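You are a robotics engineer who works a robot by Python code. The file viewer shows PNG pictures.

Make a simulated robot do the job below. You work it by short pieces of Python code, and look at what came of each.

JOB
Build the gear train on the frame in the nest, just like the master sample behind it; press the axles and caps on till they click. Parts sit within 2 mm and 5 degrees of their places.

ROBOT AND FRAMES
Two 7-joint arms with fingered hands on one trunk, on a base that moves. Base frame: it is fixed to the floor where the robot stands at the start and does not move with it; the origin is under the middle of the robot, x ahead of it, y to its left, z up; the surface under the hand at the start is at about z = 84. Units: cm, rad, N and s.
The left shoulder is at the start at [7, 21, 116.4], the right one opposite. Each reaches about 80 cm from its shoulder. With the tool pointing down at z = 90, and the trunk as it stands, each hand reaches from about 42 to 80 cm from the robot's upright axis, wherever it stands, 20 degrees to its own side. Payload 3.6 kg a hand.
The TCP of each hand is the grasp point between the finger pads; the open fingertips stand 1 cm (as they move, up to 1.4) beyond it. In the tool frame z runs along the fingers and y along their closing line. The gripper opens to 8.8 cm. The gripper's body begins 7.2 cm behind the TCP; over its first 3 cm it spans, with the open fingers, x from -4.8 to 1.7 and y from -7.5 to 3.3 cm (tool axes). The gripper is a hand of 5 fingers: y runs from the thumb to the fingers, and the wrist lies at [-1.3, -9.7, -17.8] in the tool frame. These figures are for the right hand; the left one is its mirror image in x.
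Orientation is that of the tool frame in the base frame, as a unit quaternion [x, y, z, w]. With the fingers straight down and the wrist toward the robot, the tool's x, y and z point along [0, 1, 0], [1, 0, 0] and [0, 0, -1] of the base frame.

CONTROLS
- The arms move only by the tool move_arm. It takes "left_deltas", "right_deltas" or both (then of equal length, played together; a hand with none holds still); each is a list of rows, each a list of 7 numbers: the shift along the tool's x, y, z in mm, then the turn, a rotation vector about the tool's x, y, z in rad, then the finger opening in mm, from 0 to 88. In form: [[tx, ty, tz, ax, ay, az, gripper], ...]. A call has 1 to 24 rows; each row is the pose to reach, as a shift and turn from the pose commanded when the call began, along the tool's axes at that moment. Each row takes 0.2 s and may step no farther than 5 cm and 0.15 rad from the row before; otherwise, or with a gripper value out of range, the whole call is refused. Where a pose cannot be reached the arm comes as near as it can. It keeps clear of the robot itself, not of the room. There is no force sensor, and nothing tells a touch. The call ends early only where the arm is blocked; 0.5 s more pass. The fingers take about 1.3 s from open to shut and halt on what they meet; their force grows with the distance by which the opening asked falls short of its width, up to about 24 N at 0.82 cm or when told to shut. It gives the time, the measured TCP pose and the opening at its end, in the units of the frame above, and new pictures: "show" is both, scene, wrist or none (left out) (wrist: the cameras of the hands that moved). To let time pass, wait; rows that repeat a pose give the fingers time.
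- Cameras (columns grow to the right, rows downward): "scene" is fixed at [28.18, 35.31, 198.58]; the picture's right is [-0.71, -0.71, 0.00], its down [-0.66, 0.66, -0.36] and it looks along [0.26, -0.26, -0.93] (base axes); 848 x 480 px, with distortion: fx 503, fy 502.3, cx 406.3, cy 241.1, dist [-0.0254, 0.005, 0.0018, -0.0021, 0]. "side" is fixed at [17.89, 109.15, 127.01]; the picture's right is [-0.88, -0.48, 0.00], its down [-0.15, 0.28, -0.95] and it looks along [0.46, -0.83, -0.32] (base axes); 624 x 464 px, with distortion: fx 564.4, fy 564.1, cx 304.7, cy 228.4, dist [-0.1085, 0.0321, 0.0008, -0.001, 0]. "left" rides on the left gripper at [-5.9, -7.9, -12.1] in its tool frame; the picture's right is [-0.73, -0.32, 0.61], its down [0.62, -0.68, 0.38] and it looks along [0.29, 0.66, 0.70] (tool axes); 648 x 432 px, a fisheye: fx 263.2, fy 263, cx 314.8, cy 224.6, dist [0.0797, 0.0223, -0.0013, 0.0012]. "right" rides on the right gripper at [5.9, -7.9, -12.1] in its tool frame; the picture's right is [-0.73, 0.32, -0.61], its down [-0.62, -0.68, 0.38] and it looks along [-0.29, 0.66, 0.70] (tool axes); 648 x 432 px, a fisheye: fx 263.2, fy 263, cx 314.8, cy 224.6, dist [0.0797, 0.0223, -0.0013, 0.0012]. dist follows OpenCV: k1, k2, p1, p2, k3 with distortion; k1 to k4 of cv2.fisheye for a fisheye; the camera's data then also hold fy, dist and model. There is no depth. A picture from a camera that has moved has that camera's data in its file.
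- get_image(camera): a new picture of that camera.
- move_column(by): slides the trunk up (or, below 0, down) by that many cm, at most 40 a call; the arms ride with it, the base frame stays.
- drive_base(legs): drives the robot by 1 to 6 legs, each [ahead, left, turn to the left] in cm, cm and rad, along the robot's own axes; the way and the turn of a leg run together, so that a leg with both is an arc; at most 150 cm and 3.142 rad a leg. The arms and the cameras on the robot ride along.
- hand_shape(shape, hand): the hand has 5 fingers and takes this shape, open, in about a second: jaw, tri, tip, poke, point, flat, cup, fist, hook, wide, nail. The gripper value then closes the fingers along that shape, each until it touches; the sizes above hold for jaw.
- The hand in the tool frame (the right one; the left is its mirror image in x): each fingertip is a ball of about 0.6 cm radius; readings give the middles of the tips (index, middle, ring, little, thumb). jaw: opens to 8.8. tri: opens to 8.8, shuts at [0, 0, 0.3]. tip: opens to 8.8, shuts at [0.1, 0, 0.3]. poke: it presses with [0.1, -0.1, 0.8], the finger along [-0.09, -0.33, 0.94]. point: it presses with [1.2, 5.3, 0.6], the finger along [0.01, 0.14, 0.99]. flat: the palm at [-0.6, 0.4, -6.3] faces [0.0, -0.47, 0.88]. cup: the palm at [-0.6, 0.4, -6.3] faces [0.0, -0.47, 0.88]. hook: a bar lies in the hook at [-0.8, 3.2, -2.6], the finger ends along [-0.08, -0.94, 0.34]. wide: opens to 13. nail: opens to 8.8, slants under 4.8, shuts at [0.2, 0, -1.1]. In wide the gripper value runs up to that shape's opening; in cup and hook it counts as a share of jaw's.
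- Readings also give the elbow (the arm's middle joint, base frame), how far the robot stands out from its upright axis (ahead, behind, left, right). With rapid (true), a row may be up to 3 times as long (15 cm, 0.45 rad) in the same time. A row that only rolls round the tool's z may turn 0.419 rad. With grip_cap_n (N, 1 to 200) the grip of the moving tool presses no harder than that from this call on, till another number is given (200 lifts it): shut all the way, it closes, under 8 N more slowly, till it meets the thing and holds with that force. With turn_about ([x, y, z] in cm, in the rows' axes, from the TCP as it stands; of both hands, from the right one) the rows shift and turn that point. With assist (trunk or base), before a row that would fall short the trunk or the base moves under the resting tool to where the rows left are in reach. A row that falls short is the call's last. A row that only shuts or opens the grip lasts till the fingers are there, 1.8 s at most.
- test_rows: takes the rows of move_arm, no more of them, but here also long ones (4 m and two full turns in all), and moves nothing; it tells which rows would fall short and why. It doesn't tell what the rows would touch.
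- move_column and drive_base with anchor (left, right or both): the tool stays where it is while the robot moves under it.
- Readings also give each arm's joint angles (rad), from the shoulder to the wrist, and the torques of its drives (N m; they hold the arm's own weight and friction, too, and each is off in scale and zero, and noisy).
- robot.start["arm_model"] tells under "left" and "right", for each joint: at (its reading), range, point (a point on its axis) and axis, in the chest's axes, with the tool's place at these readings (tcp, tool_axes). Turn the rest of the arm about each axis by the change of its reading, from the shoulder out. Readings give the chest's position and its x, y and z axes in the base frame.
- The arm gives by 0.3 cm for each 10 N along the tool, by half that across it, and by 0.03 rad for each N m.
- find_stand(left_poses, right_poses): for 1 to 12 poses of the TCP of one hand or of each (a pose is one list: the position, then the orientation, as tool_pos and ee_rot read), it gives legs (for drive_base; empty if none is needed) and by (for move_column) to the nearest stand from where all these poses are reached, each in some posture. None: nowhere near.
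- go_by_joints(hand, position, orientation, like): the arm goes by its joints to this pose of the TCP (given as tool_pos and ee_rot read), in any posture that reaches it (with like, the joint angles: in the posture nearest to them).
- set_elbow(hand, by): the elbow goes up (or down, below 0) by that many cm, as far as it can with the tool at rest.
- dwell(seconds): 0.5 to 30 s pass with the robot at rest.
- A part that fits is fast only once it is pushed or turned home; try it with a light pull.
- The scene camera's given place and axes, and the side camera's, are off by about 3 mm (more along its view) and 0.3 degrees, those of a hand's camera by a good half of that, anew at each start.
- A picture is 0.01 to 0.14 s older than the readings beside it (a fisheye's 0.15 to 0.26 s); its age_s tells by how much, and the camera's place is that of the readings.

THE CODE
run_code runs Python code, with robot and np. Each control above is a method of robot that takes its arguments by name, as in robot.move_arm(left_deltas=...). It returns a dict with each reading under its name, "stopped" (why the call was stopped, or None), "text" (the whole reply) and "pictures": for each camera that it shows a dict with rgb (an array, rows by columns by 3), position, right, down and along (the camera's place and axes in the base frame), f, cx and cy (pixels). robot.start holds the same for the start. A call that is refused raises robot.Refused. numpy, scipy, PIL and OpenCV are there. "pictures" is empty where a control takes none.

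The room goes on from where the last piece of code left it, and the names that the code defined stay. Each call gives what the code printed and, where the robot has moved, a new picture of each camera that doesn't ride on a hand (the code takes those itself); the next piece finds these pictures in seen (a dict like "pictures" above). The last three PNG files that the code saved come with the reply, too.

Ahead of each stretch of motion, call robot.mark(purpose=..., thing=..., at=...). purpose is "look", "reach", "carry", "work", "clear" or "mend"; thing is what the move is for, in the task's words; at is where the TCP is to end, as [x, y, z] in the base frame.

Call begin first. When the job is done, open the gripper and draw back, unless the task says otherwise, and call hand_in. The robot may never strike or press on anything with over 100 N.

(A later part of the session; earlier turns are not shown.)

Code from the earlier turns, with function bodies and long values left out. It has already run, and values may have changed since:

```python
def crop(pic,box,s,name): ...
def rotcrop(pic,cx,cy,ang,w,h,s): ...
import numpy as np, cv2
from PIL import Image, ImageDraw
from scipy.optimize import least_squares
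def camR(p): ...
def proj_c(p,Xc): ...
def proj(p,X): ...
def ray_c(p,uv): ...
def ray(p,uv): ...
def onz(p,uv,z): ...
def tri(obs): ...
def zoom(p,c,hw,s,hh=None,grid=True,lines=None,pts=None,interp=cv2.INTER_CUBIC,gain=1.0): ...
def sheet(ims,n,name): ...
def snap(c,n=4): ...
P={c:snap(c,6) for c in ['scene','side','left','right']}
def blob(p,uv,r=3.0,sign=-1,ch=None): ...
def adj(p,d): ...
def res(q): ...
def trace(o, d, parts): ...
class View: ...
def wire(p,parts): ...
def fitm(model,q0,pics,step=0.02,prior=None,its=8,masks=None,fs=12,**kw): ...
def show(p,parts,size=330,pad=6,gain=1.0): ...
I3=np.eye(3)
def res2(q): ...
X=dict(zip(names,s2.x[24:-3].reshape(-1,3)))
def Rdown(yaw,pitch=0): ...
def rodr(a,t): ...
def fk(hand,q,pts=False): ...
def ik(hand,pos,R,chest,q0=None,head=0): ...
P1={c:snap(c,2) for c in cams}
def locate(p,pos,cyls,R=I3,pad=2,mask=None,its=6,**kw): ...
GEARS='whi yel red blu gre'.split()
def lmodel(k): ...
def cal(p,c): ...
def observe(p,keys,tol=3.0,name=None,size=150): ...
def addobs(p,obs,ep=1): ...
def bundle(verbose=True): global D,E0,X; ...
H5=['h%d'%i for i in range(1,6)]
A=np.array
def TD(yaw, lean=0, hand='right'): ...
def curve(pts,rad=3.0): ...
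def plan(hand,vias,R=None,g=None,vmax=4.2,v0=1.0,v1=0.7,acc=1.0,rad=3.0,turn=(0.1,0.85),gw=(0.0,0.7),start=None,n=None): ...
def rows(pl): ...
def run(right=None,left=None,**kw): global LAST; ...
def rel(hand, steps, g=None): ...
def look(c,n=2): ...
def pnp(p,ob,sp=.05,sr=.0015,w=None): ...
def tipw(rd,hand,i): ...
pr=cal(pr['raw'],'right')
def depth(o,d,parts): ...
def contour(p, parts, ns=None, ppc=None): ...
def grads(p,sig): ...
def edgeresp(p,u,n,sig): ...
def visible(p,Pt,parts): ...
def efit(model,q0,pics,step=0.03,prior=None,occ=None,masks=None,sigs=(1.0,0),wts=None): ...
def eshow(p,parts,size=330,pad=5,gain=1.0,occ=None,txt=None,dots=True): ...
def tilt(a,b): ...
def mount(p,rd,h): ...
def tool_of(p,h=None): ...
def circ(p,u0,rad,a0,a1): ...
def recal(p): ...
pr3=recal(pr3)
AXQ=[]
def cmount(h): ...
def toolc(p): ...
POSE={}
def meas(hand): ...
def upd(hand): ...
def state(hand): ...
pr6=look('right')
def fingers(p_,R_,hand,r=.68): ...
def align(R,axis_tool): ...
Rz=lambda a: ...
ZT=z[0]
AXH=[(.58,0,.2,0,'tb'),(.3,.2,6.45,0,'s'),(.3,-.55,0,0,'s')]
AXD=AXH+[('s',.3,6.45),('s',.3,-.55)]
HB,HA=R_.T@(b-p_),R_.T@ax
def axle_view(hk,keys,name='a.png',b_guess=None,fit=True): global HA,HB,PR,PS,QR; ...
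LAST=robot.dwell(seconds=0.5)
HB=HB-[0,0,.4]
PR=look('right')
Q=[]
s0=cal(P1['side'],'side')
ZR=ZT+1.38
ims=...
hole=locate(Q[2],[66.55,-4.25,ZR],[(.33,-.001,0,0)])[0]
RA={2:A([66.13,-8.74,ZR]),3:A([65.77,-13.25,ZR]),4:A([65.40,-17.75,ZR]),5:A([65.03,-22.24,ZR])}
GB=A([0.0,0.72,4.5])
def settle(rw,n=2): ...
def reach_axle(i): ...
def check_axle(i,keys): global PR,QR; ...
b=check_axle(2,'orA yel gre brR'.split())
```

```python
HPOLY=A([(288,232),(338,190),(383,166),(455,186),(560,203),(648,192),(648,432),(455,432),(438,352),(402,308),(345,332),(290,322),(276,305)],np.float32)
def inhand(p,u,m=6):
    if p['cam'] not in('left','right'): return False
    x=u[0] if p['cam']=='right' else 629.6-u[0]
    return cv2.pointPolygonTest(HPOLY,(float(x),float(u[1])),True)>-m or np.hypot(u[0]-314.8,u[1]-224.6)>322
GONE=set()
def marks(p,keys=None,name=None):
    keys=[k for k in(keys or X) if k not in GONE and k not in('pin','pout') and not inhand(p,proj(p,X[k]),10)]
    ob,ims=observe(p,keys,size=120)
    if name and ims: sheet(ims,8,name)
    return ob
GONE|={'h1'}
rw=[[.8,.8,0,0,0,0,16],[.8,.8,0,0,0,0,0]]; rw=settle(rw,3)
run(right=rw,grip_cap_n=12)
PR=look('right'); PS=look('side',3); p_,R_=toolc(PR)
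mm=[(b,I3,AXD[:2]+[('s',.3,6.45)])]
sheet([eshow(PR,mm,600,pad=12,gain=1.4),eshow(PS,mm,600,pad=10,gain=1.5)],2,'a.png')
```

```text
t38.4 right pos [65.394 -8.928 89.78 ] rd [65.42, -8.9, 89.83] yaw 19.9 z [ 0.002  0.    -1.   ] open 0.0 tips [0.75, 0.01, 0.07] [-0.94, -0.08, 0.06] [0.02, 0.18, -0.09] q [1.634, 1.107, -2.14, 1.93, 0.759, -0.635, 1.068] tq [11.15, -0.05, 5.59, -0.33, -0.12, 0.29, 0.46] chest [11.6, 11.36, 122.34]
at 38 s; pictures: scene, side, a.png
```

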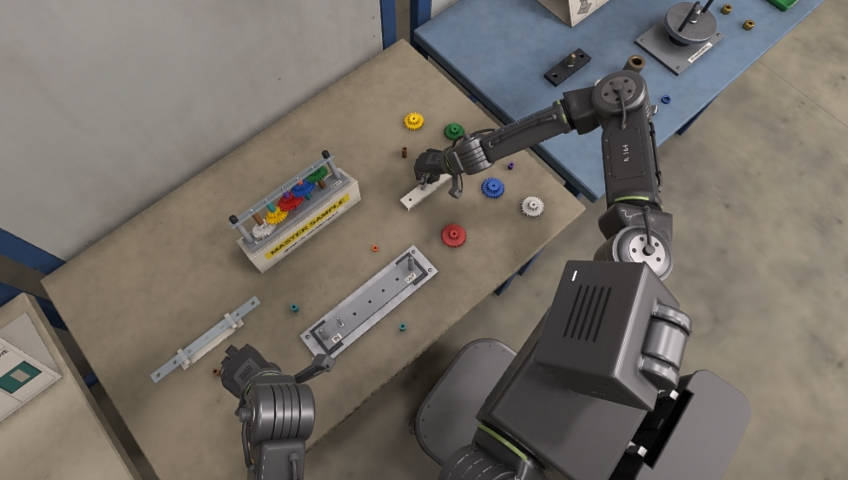

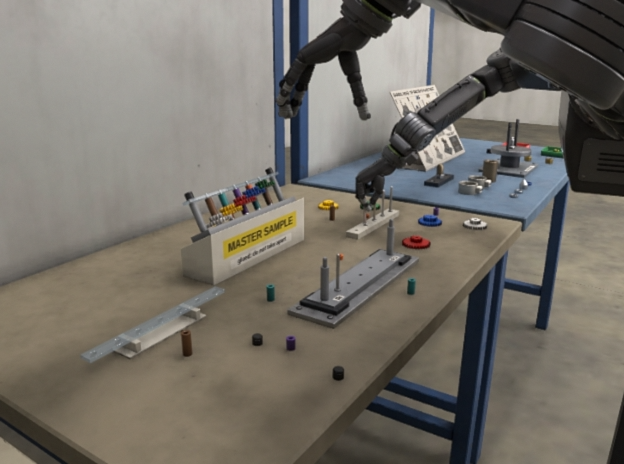

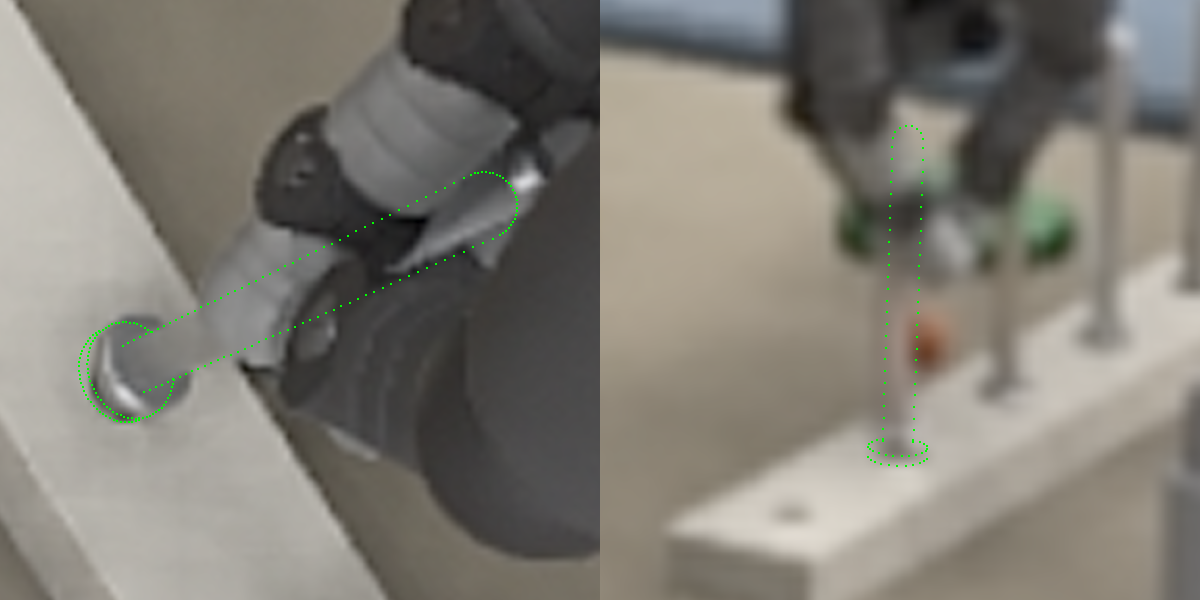

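```python
robot.mark(purpose='carry',thing='axle 2',at=[54.4,24.9,90.9])
run(right=rel('right',[[0,0,0],[0,0,0],[0,0,0],[0,0,.2],[0,0,.5],[0,0,.5],[0,0,.5]],0),grip_cap_n=6)
PR=look('right'); PS=look('side',3); p_,R_=toolc(PR)
mm=[(b+[0,0,.5],I3,AXD[:2]+[('s',.3,6.45)])]
sheet([eshow(PR,mm,600,pad=12,gain=1.4),eshow(PS,mm,600,pad=10,gain=1.5)],2,'a.png')
```

```text
t40.3 right pos [65.429 -8.851 90.247] rd [65.47, -8.95, 90.23] yaw 20.0 z [ 0.001 -0.    -1.   ] open 0.0 tips [0.61, 0.18, 0.22] [-0.9, -0.12, 0.12] [0.12, 0.13, 0.02] q [1.646, 1.114, -2.14, 1.939, 0.777, -0.642, 1.054] tq [10.77, 0.12, 5.53, -0.39, -0.11, 0.3, 0.45] chest [11.6, 11.36, 122.34]
at 40 s; pictures: scene, side, a.png
```

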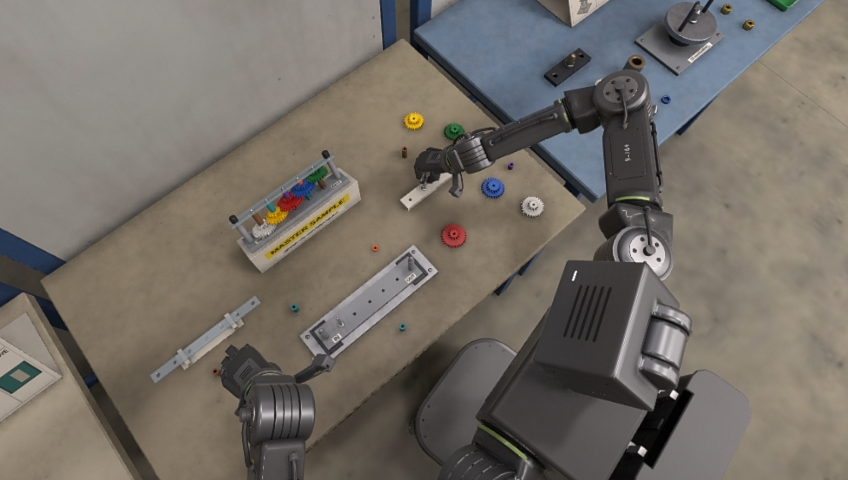

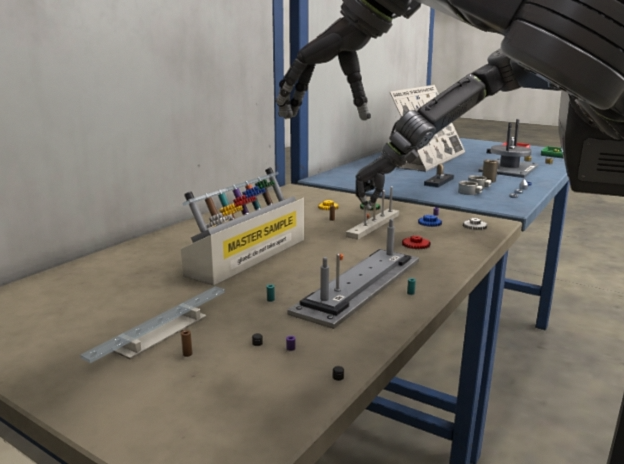

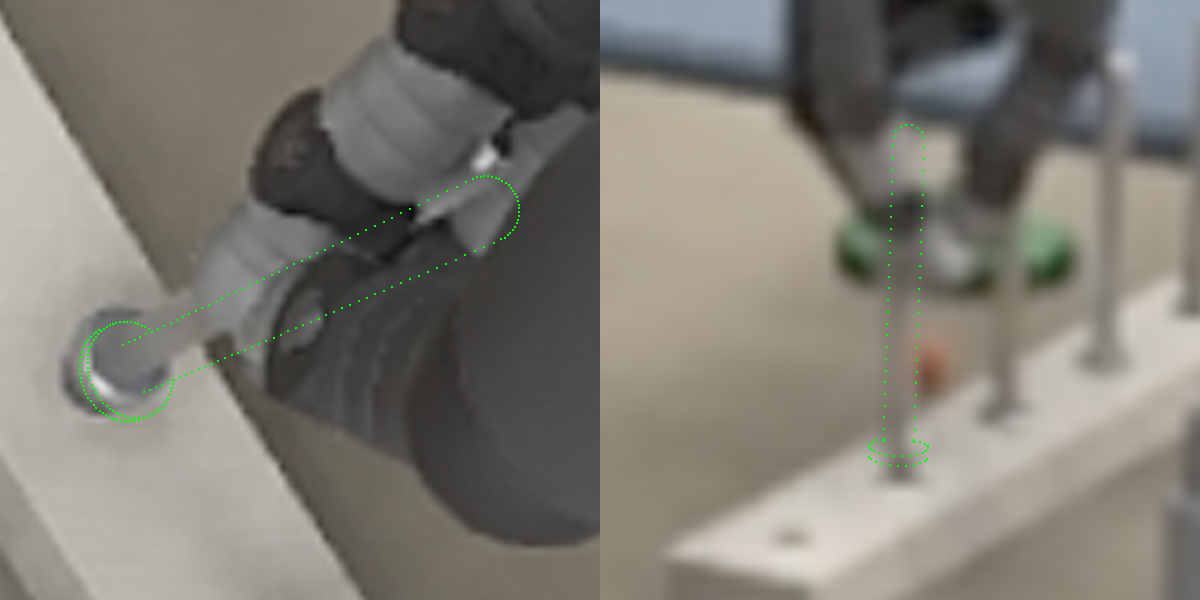

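```python
FK=H5+['pin','pout']; F0={k:X[k].copy() for k in FK}; FC=F0['h3'].copy()
# make the nominal frame straight
u=(F0['h1']-F0['h5']); u[2]=0; u/=np.linalg.norm(u); UROW=u
c=np.mean([F0[k] for k in H5],0)
for k in H5: F0[k]=c+u*((F0[k]-c)@u)
for k in('pin','pout'): F0[k]=c+u*((F0[k]-c)@u)+[0,0,5.89]
print({k:(F0[k]-X[k]).round(3) for k in FK},[round(float((F0[k]-F0['h3'])@u),3) for k in FK])
STATIC=lambda:[k for k in X if k not in FK]
def setframe(q):
    for k in FK: X[k]=F0[k]+[q[0],q[1],0]+np.cross([0,0,q[2]],F0[k]-FC)
def frame_update(obs):
    def f(q):
        setframe(q); return np.concatenate([(proj(p,X[k])-uv)/np.hypot(.12,.012*p['f']/np.linalg.norm(X[k]-p['position'])) for p,ob in obs for k,uv in ob.items()]+[q/[.15,.15,.01]])
    s=least_squares(f,np.zeros(3),loss='soft_l1',x_scale=[1,1,.1]); r=f(s.x); print('frame',s.x,'rms',r.std().round(2)); return s.x
PL=look('left',3); QL=pnp(PL,marks(PL,'orA teA teB brL puL c1 c2'.split())); PC=look('scene',3)
FQ=frame_update([(p,marks(p,H5)) for p in(QL,PC,PS)])
def carry_axle(i,hb,ha=None):
    global HB,HA
    HB=A(hb); HA=A([0,0,-1.]) if ha is None else A(ha)/np.linalg.norm(ha)
    R=align(TD(28),HA); tgt=X[f'h{i}']+[0,0,1.6]-R@HB; p0=meas('right')[0]
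    robot.mark(purpose='carry',thing=f'axle {i}',at=[float(x) for x in tgt-[0,0,1.6]])
    pl=plan('right',[A([p0[0],p0[1],95.0]),A([63.0,min(8,tgt[1]-2),96.0]),tgt+[1.0,0,2.0],tgt],R,0,vmax=3.8,v0=.6,v1=.4,acc=.6,rad=[2.2,5,1.5],turn=(.2,.85))
    rw=settle(rows(pl),2); print(len(rw)); run(right=rw)
carry_axle(2,[.05,.92,4.28],[0,.03,-1])
PR=look('right'); PS=look('side',3); p_,R_=toolc(PR); occ=fingers(p_,R_,'right')
mm=[(p_+R_@HB,Rz(R_@HA),AXD),(X['h2'],I3,[(.35,-.01,0,0,'t')])]
sheet([eshow(p,mm,600,pad=10,gain=1.4,occ=occ) for p in(PR,PS)]+[zoom(PR,(298,268),40,7.5,gain=1.5),zoom(PS,proj(PS,mm[0][0]),15,20,gain=1.2)],2,'a.png')
```

```text
{'h1': array([-0.   ,  0.   ,  0.003]), 'h2': array([ 0.   , -0.   ,  0.006]), 'h3': array([-0.003,  0.   , -0.002]), 'h4': array([ 0.003, -0.   , -0.002]), 'h5': array([-0.   ,  0.   , -0.005]), 'pin': array([-0.019,  0.002,  0.026]), 'pout': array([-0.041,  0.003, -0.002])} [8.208, 4.409, 0.0, -4.006, -8.21, 12.477, -12.378]
 pnp left [-0.022  0.124 -0.014  0.092  0.001 -0.096] rms 0.06 6
frame [ 0.049  0.059 -0.   ] rms 0.69
18
t44.7 right pos [54.167 24.729 92.33 ] rd [54.08, 24.7, 92.31] yaw 28.0 z [ 0.029  0.019 -0.999] open 0.0 tips [0.61, 0.18, 0.22] [-0.7, 0.0, 0.23] [0.11, -0.04, -0.01] q [1.517, 0.194, -1.934, 1.932, 0.656, -1.218, 1.663] tq [13.93, 0.75, 5.75, 0.04, -0.37, 0.04, 0.45] chest [11.67, 11.54, 122.39]
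at 45 s; pictures: scene, side, a.png
```

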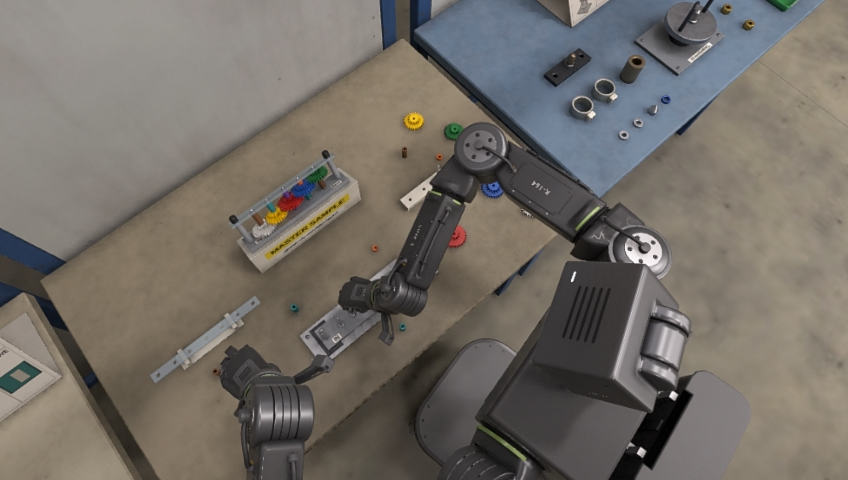

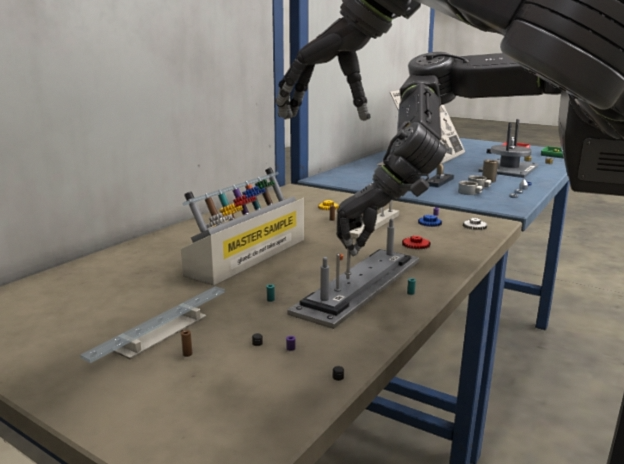

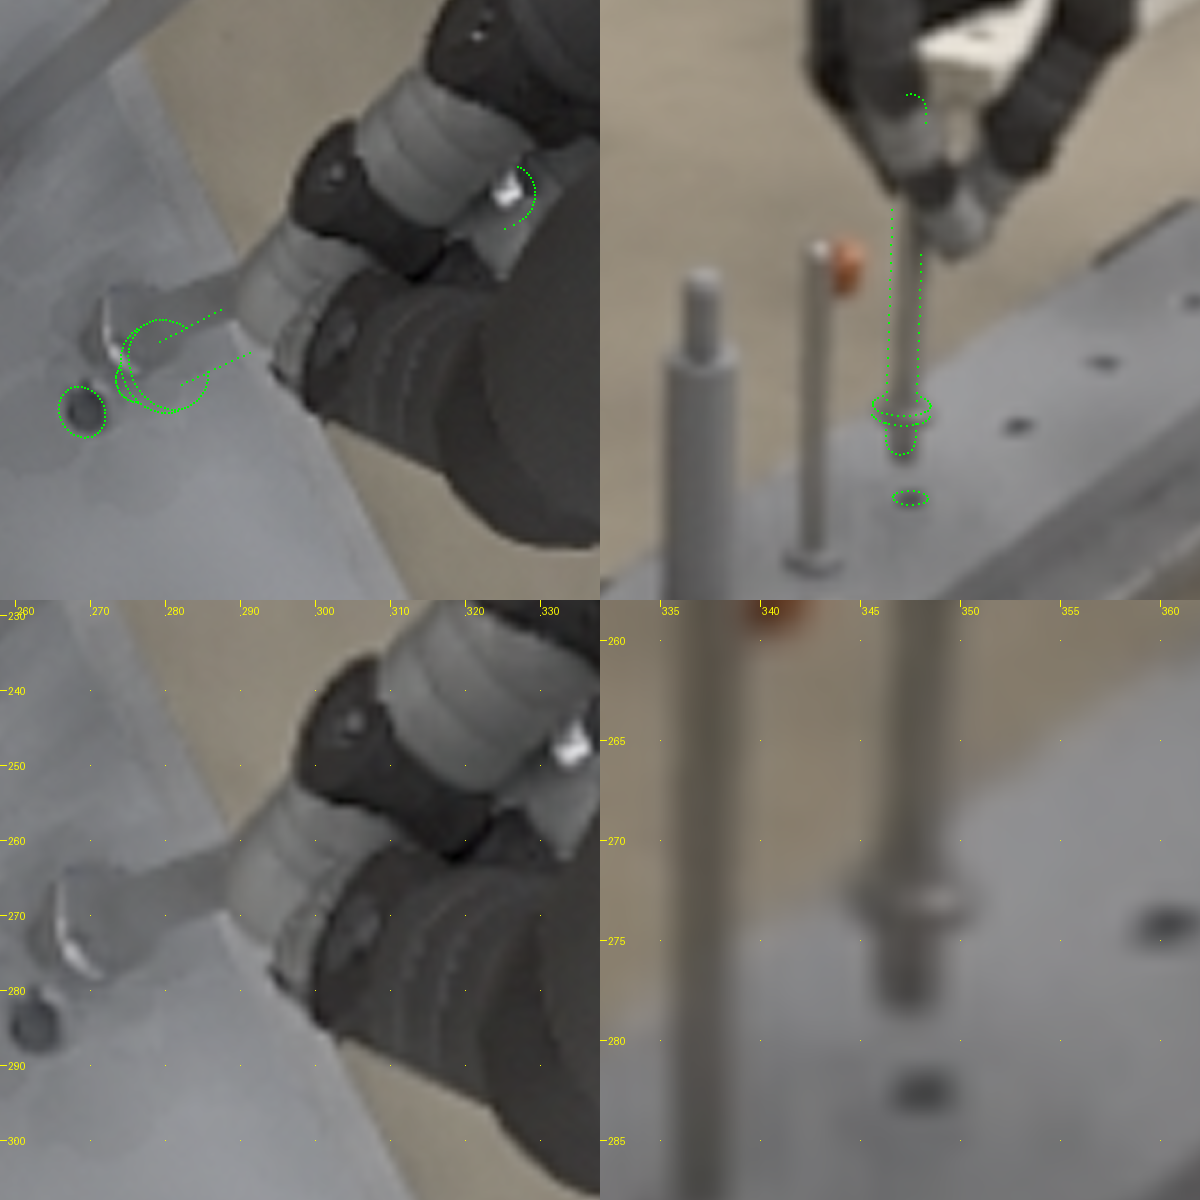

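```python
def axle_fit(hk,uc,us=None,ut=None,name='a.png',fresh=False):
    global HB,HA,PR,PS,QR
    if fresh: PR=look('right'); PS=look('side',3)
    keys=[k for k in X if k not in GEARS]
    ob=marks(PR,keys); QR=pnp(PR,ob); p_,R_=toolc(QR); occ=fingers(p_,R_,'right')
    b=p_+R_@HB; ax=R_@HA
    if uc is not None:
        cc=onz(QR,A(uc),b[2]+.1) if us is None else tri([(QR,A(uc)),(PS,A(us))])[0]
        if ut is not None: ax=onz(QR,A(ut),cc[2]+6.35)-cc; ax/=np.linalg.norm(ax)
        b=cc-.1*ax; print('init',b-X[hk],ax)
    m=lambda q:[(A(q[:3]),tilt(q[3],q[4]),AXH)]
    q=efit(m,[*b,-ax[1],ax[0]],[QR,PS],step=[.04,.04,.04,.01,.01],prior=[.3,.3,.08,.04,.04],occ=occ,sigs=(.8,0))
    b=q[:3]; ax=tilt(q[3],q[4])[:,2]
    print('tool',p_,'base-hole',b-X[hk],'peg-hole',b-.7*ax-X[hk],'axis',ax,'in tool',R_.T@(b-p_),R_.T@ax,'was',HB,HA, 'hole res',ob[hk]-proj(QR,X[hk]) if hk in ob else None)
    mm=[(b,Rz(ax),AXD),(X[hk],I3,[(.35,-.01,0,0,'t')])]
    sheet([eshow(p,mm,500,pad=8,gain=1.4,occ=occ) for p in(QR,PS)]+[zoom(QR,proj(QR,b),20,12.5,gain=1.2),zoom(PS,proj(PS,b),12,20.8,gain=1.2)],2,name)
    POSE['right']=(p_,R_); return b,ax
b,ax=axle_fit('h2',(271.6,270.7),(347.6,273.0),(333,246))
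```

```text
pnp right [-0.059  0.032 -0.018  0.034 -0.024 -0.091] rms 0.14 10
init [-0.056  0.62   1.995] [-0.005 -0.076  0.997]
tool [54.166 24.745 92.305] base-hole [-0.052  0.639  1.961] peg-hole [-0.046  0.702  1.264] axis [-0.009 -0.09   0.996] in tool [0.699 1.011 4.071] [-0.072 -0.015 -0.997] was [0.05 0.92 4.28] [ 0.    0.03 -1.  ] hole res [-0.12  -0.021]
at 45 s; pictures: a.png
```

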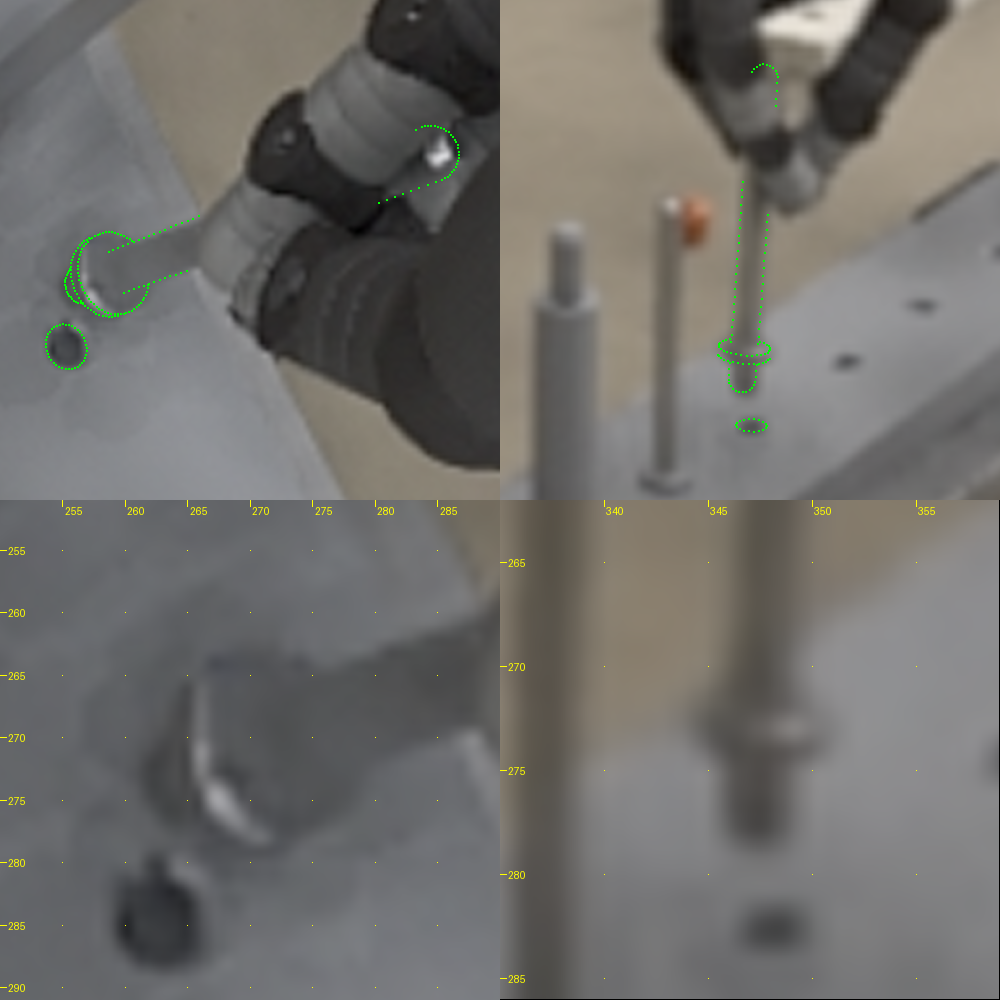

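```python
def axle_over(hk,b,ax,h=1.05,off=(0,0,0)):
    global HB,HA
    p_,R_=meas('right'); HB,HA=R_.T@(b-p_),R_.T@ax
    R=align(R_,HA); tgt=X[hk]+[0,0,h]+A(off)-R@HB
    pl=plan('right',[tgt],R,0,n=4,turn=(0,1),v1=.2); run(right=settle(rows(pl),2))
axle_over('h2',b,ax)
b,ax=axle_fit('h2',None,fresh=True)
```

```text
t46.1 right pos [54.194 24.503 91.558] rd [54.1, 24.53, 91.6] yaw 27.9 z [ 0.018 -0.072 -0.997] open 0.0 tips [0.61, 0.18, 0.22] [-0.7, 0.0, 0.23] [0.11, -0.04, -0.01] q [1.522, 0.147, -1.943, 1.881, 0.73, -1.255, 1.606] tq [13.78, 0.88, 5.78, 0.13, -0.35, 0.04, 0.43] chest [11.67, 11.55, 122.39] 
 pnp right [-0.094  0.066 -0.042 -0.01   0.207 -0.041] rms 0.60 8
tool [54.127 24.483 91.456] base-hole [-0.152  0.093  1.013] peg-hole [-0.162  0.092  0.313] axis [0.014 0.002 1.   ] in tool [0.777 1.042 4.067] [-0.075 -0.005 -0.997] was [0.699 1.011 4.071] [-0.072 -0.015 -0.997] hole res [-2.304 -0.256]
at 46 s; pictures: scene, side, a.png
```

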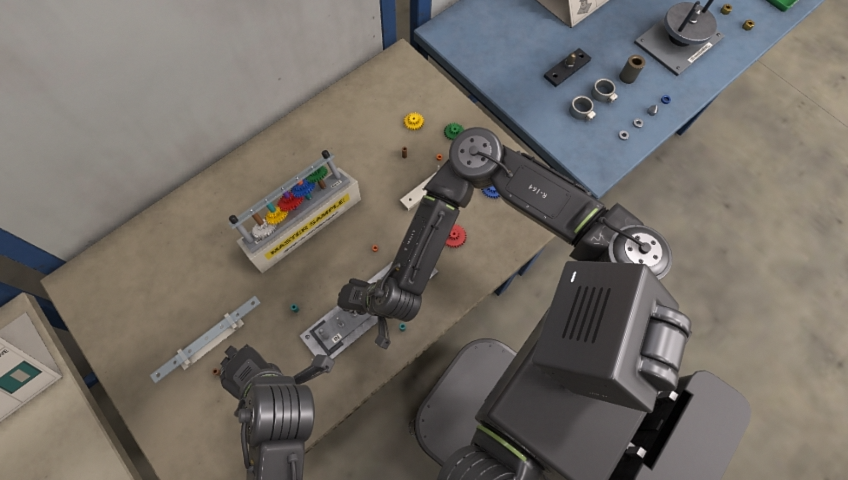

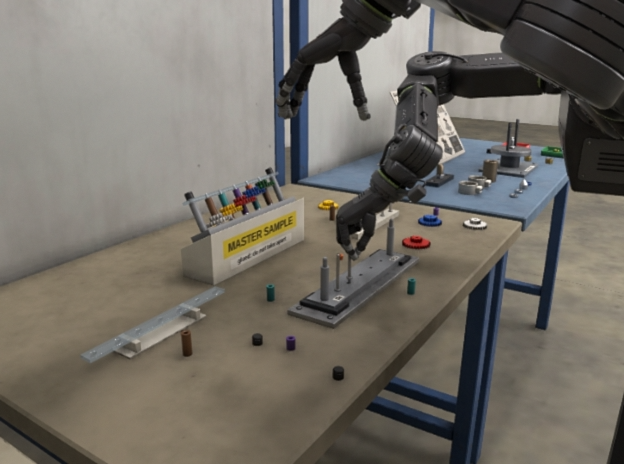

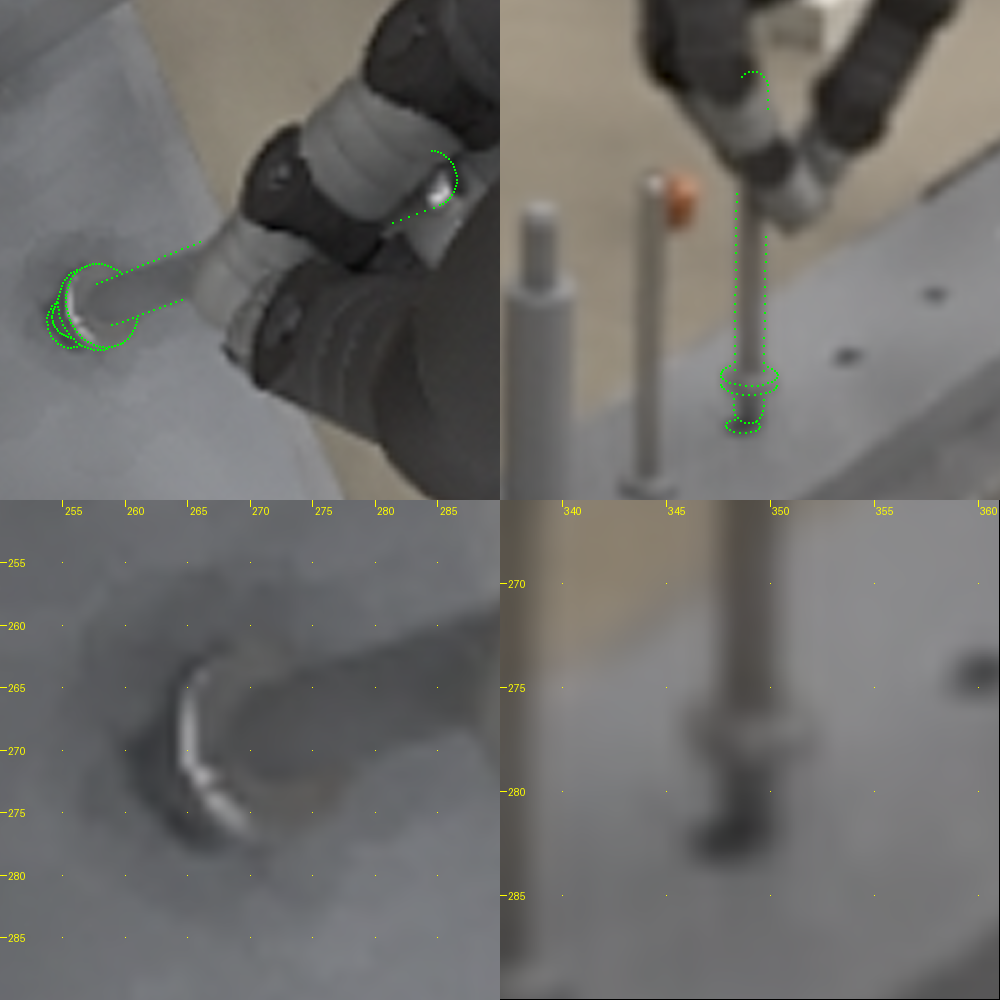

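```python
GONE.add('h2'); p_,R_=meas('right'); HB,HA=R_.T@(b-p_),R_.T@ax
dx,dy=.15,-.11
run(right=rel('right',[[dx,dy,-.03],[dx,dy,-.2],[dx,dy,-.45],[dx,dy,-.7],[dx,dy,-.8],[dx,dy,-.8],[dx,dy,-.8]],0))
b,ax=axle_fit('h2',None,fresh=True)
```

```text
t47.5 right pos [54.365 24.507 90.619] rd [54.43, 24.59, 90.64] yaw 28.0 z [ 0.017 -0.071 -0.997] open 0.0 tips [0.61, 0.18, 0.22] [-0.7, 0.0, 0.23] [0.11, -0.04, -0.01] q [1.504, 0.145, -1.951, 1.862, 0.712, -1.243, 1.604] tq [13.54, 0.62, 5.52, 0.03, -0.37, 0.02, 0.47] chest [11.67, 11.55, 122.39] 
 pnp right [ 0.047 -0.005 -0.028  0.007 -0.112 -0.085] rms 0.07 7
tool [54.341 24.427 90.665] base-hole [ 0.078 -0.01   0.142] peg-hole [ 0.048 -0.002 -0.558] axis [ 0.043 -0.012  0.999] in tool [0.737 1.031 4.152] [-0.102  0.015 -0.995] was [0.777 1.042 4.067] [-0.075 -0.005 -0.997] hole res None
at 48 s; pictures: scene, side, a.png
```

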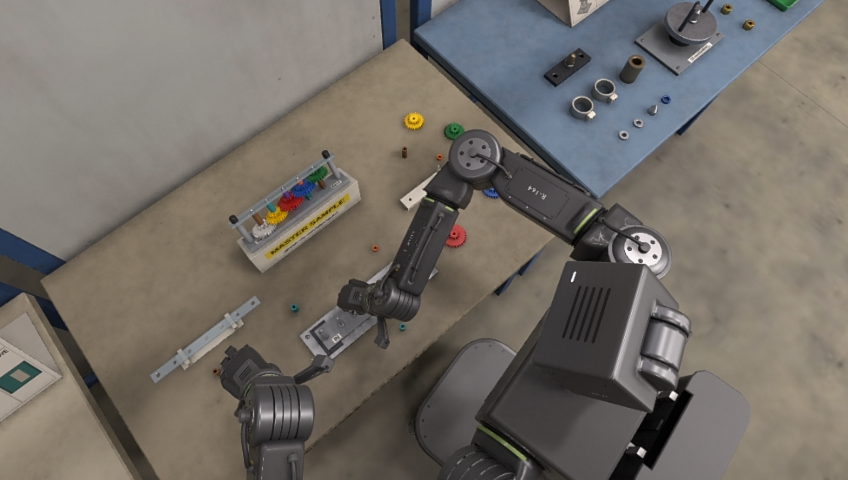

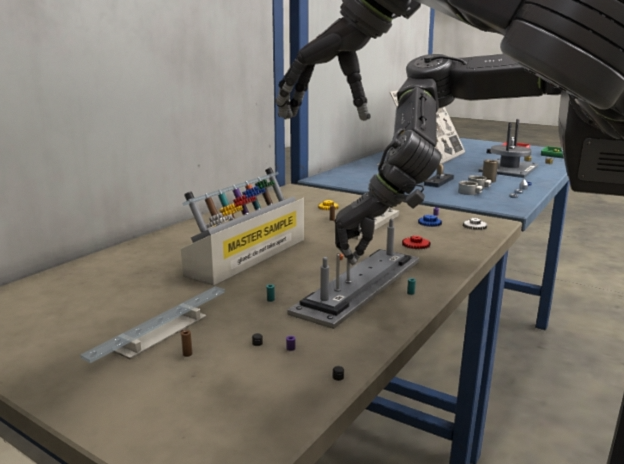

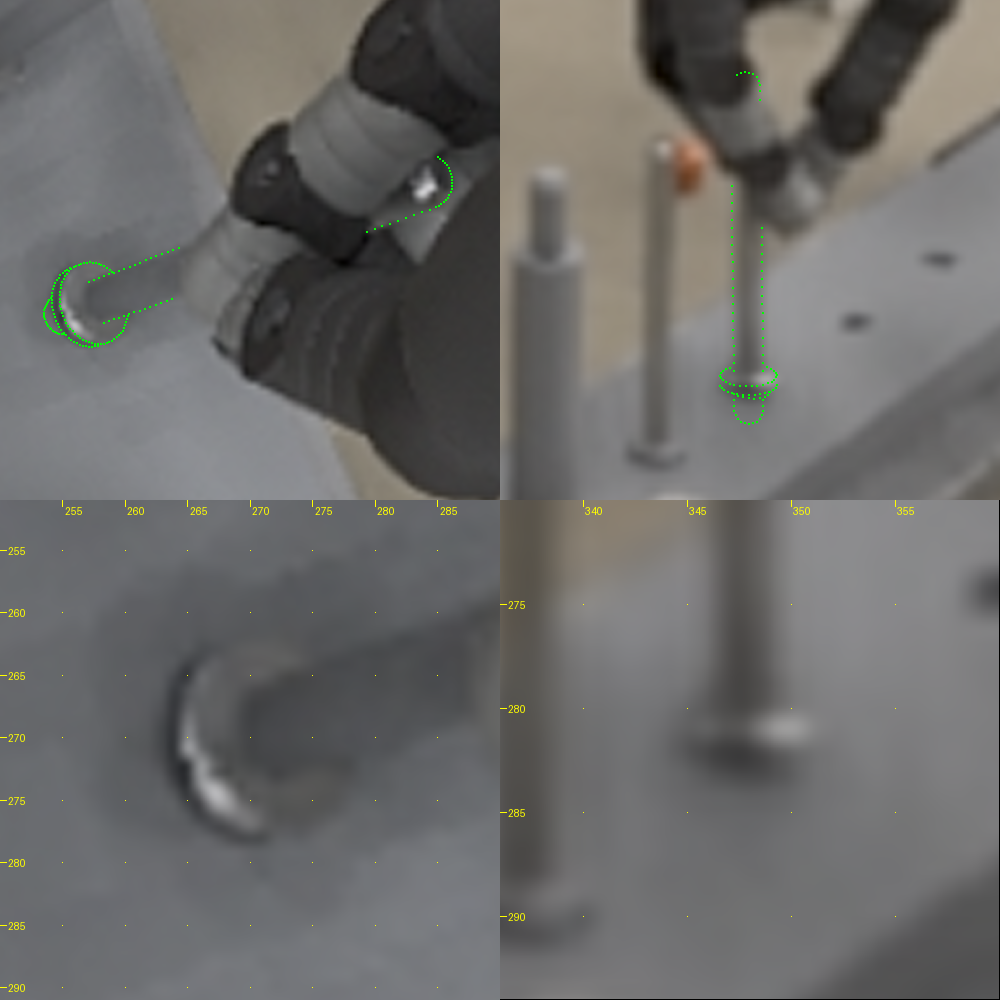

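```python
robot.mark(purpose='work',thing='axle 2 (press till it clicks)',at=[54.3,24.4,90.0])
PSa=PS
run(right=rel('right',[[-.07,0,-.2],[-.1,0,-.45],[-.1,0,-.65],[-.1,0,-.65],[-.1,0,-.65]],0))
PSb=look('side',3); PR=look('right')
sheet([zoom(p,(343,280),14,18,16,gain=1.2) for p in(PSa,PSb)]+[zoom(PR,(298,262),42,6,40,gain=1.5)],3,'b.png')
```

```text
t48.6 right pos [54.257 24.338 90.095] rd [54.25, 24.34, 90.15] yaw 28.0 z [ 0.019 -0.073 -0.997] open 0.0 tips [0.61, 0.18, 0.22] [-0.66, -0.07, 0.15] [0.11, -0.04, -0.01] q [1.491, 0.143, -1.96, 1.861, 0.696, -1.243, 1.611] tq [12.9, -0.07, 5.42, -0.15, -0.31, 0.02, 0.47] chest [11.66, 11.55, 122.39]
at 49 s; pictures: scene, side, b.png
```

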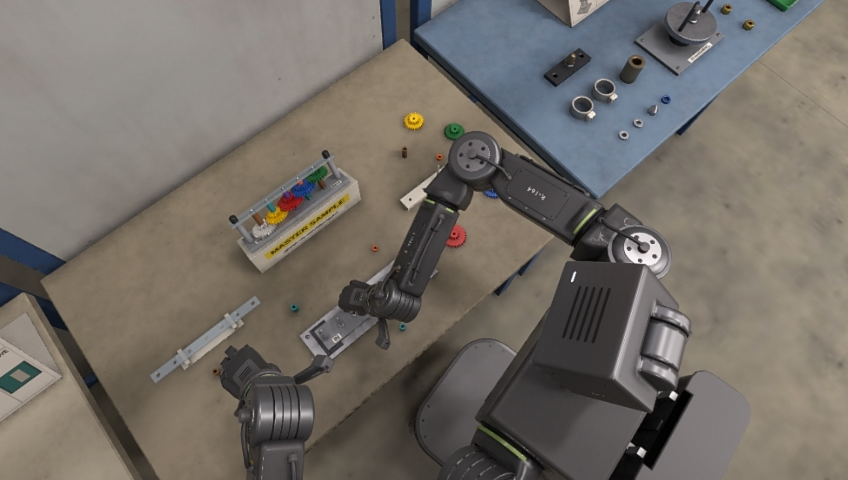

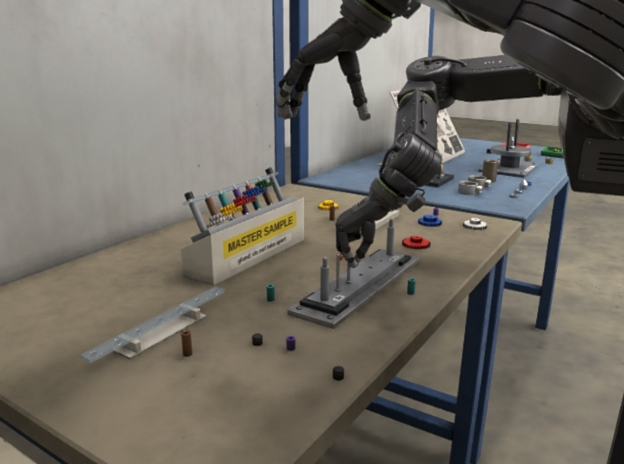

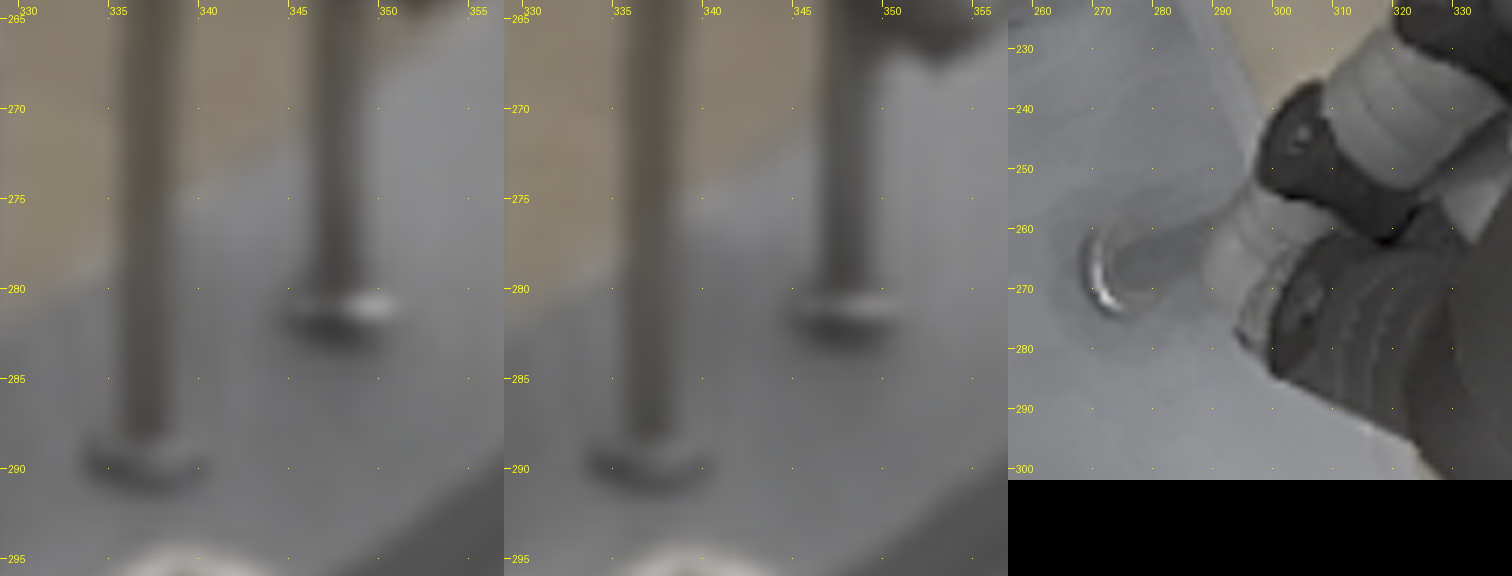

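```python
QR=pnp(PR,marks(PR,[k for k in X if k not in GEARS])); p_,R_=toolc(QR); POSE['right']=(p_,R_)
b=X['h2']+[0,0,.15]
for h in(0,3.4,4.6,6.4): print(h,R_.T@(b+[0,0,h]-p_))
PL=look('left',3); QL=pnp(PL,marks(PL,'teA teB brL puL c1 c2'.split())); PC=look('scene',3)
mm=[(b,I3,AXD)]; tips=[(p_+R_@A(LAST['right_fingertips'][i]),I3,[('s',0.55,0)]) for i in(0,1,4)]
c=b+[0,0,4]
sheet([zoom(p,proj(p,c),hw,300/hw,lines=wire(p,mm+tips) if d else None,gain=1.7,grid=False) for p,hw in((QR,45),(PSb,24),(QL,24)) for d in(1,0)],2,'a.png')
Image.open('a.png').resize((960,1440)).save('a.png')
```

```text
pnp right [-0.015  0.002 -0.07  -0.052  0.037 -0.148] rms 0.09 6
0 [0.743 1.114 3.566]
3.4 [0.499 1.057 0.175]
4.6 [ 0.413  1.037 -1.022]
6.4 [ 0.284  1.007 -2.817]
 pnp left [-0.017 -0.017 -0.014  0.124  0.024  0.198] rms 0.18 5
at 49 s; pictures: a.png
```

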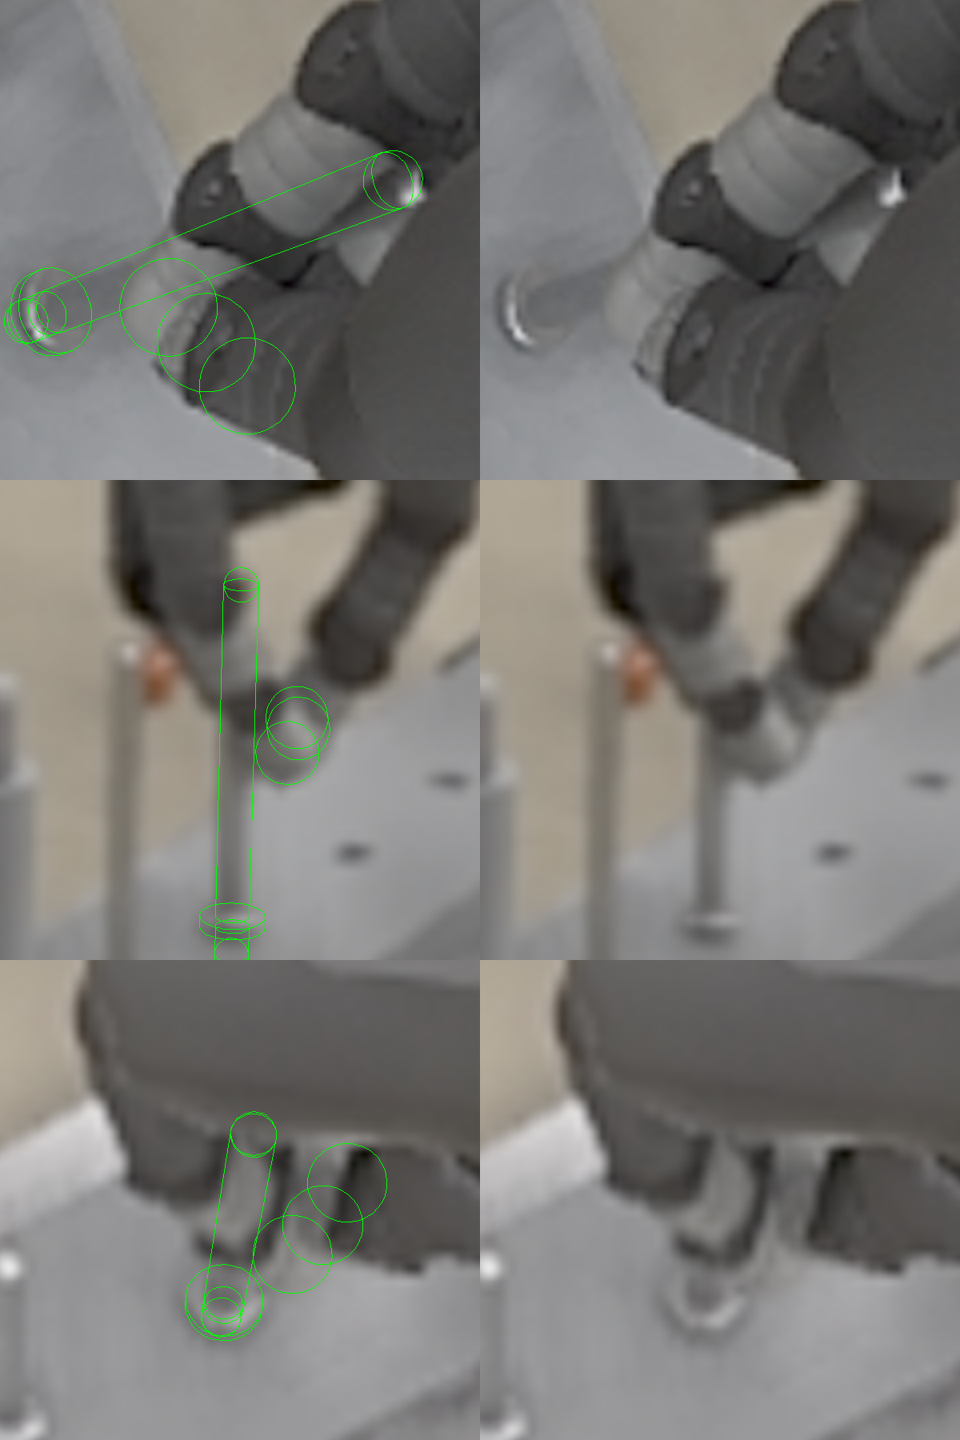

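```python
robot.mark(purpose='clear',thing='axle 2',at=[54.1,24.7,89.3])
ex=meas('right')[1][:,0].copy(); ex[2]=0
st=[ex*a+[0,0,-z] for a,z in((.15,.1),(.28,.3),(.35,.5),(.35,.7),(.35,.8),(.35,.8),(.35,.8))]
run(right=rel('right',st,[3,7,12,18,26,26,26]))
PSc=look('side',3); PR=look('right')
sheet([zoom(p,(343,268),20,12,28,gain=1.2) for p in(PSb,PSc)]+[zoom(PR,(308,262),48,5,48,gain=1.5)],3,'b.png')
```

```text
t50.3 right pos [54.126 24.699 89.333] rd [54.02, 24.64, 89.32] yaw 28.0 z [ 0.018 -0.071 -0.997] open 2.75 tips [0.71, 2.08, 0.19] [-0.7, 1.92, 0.39] [-0.05, -1.99, 0.26] q [1.492, 0.127, -1.979, 1.847, 0.693, -1.229, 1.628] tq [13.47, -0.16, 5.54, -0.15, -0.32, -0.01, 0.39] chest [11.69, 11.61, 122.17]
at 50 s; pictures: scene, side, b.png
```

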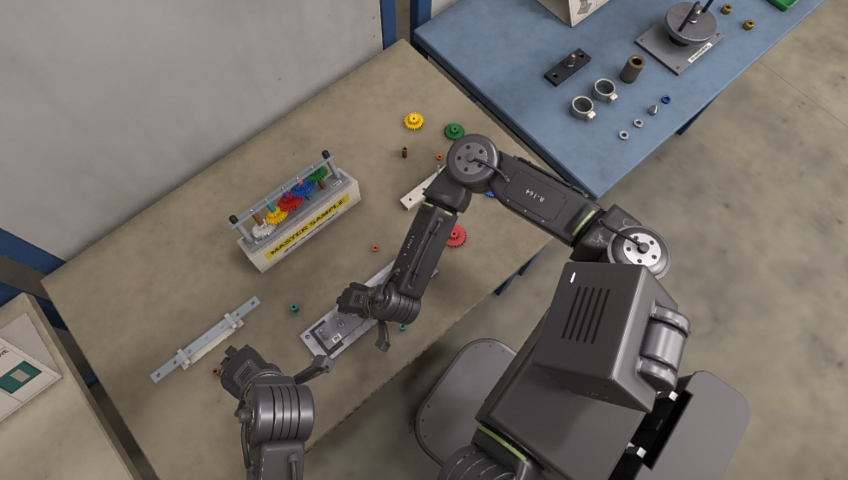

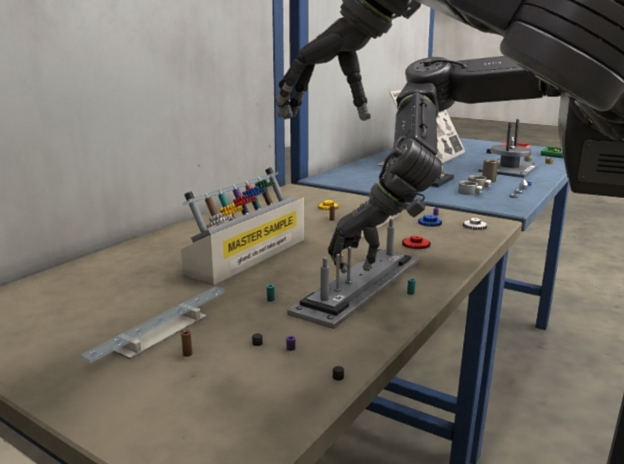

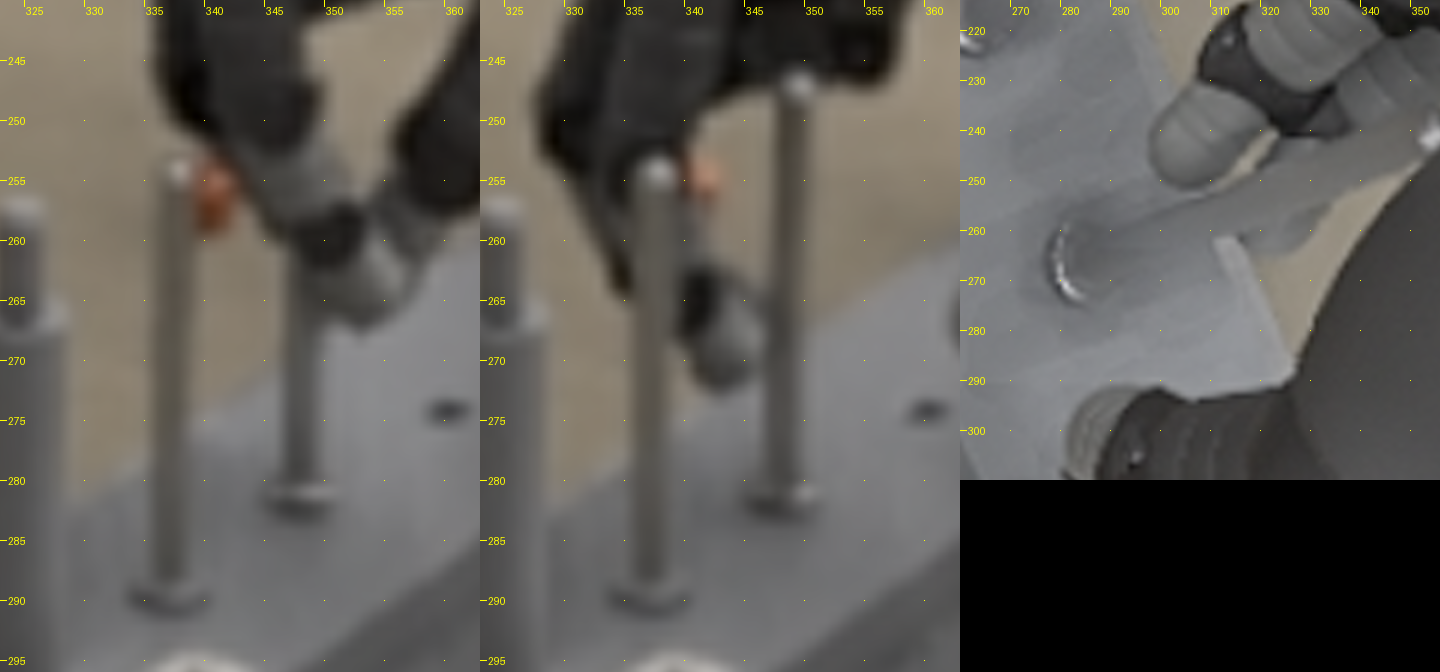

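```python
QR=pnp(PR,marks(PR,[k for k in X if k not in GEARS])); POSE['right']=toolc(QR)
R=TD(28); tgt=X['h2']+[0,0,3.45]-R@A([.06,.42,.25])
robot.mark(purpose='mend',thing='axle 2 (grip anew to press it home)',at=[float(x) for x in tgt])
pl=plan('right',[tgt],R,13,n=3,turn=(0,1),gw=(0.3,1)); rw=rows(pl); rw.append(rw[-1][:6]+[0])
run(right=rw,grip_cap_n=3)
PSd=look('side',3); PR=look('right')
sheet([zoom(p,(348,266),20,12,28,gain=1.2) for p in(PSc,PSd)]+[zoom(PR,(308,262),48,5,48,gain=1.5)],3,'b.png')
```

```text
pnp right [-0.06   0.164 -0.05   0.089 -0.009 -0.08 ] rms 0.10 6
t52.8 right pos [54.644 25.065 90.023] rd [54.62, 25.08, 89.98] yaw 28.0 z [ 0.004 -0.005 -1.   ] open 0.01 tips [0.76, 0.65, 0.45] [-0.66, 0.39, 0.28] [0.06, -0.51, 0.18] q [1.487, 0.166, -1.955, 1.859, 0.672, -1.18, 1.639] tq [13.06, 0.16, 5.65, -0.08, -0.28, 0.02, 0.46] chest [11.7, 11.61, 122.17]
at 53 s; pictures: scene, side, b.png
```

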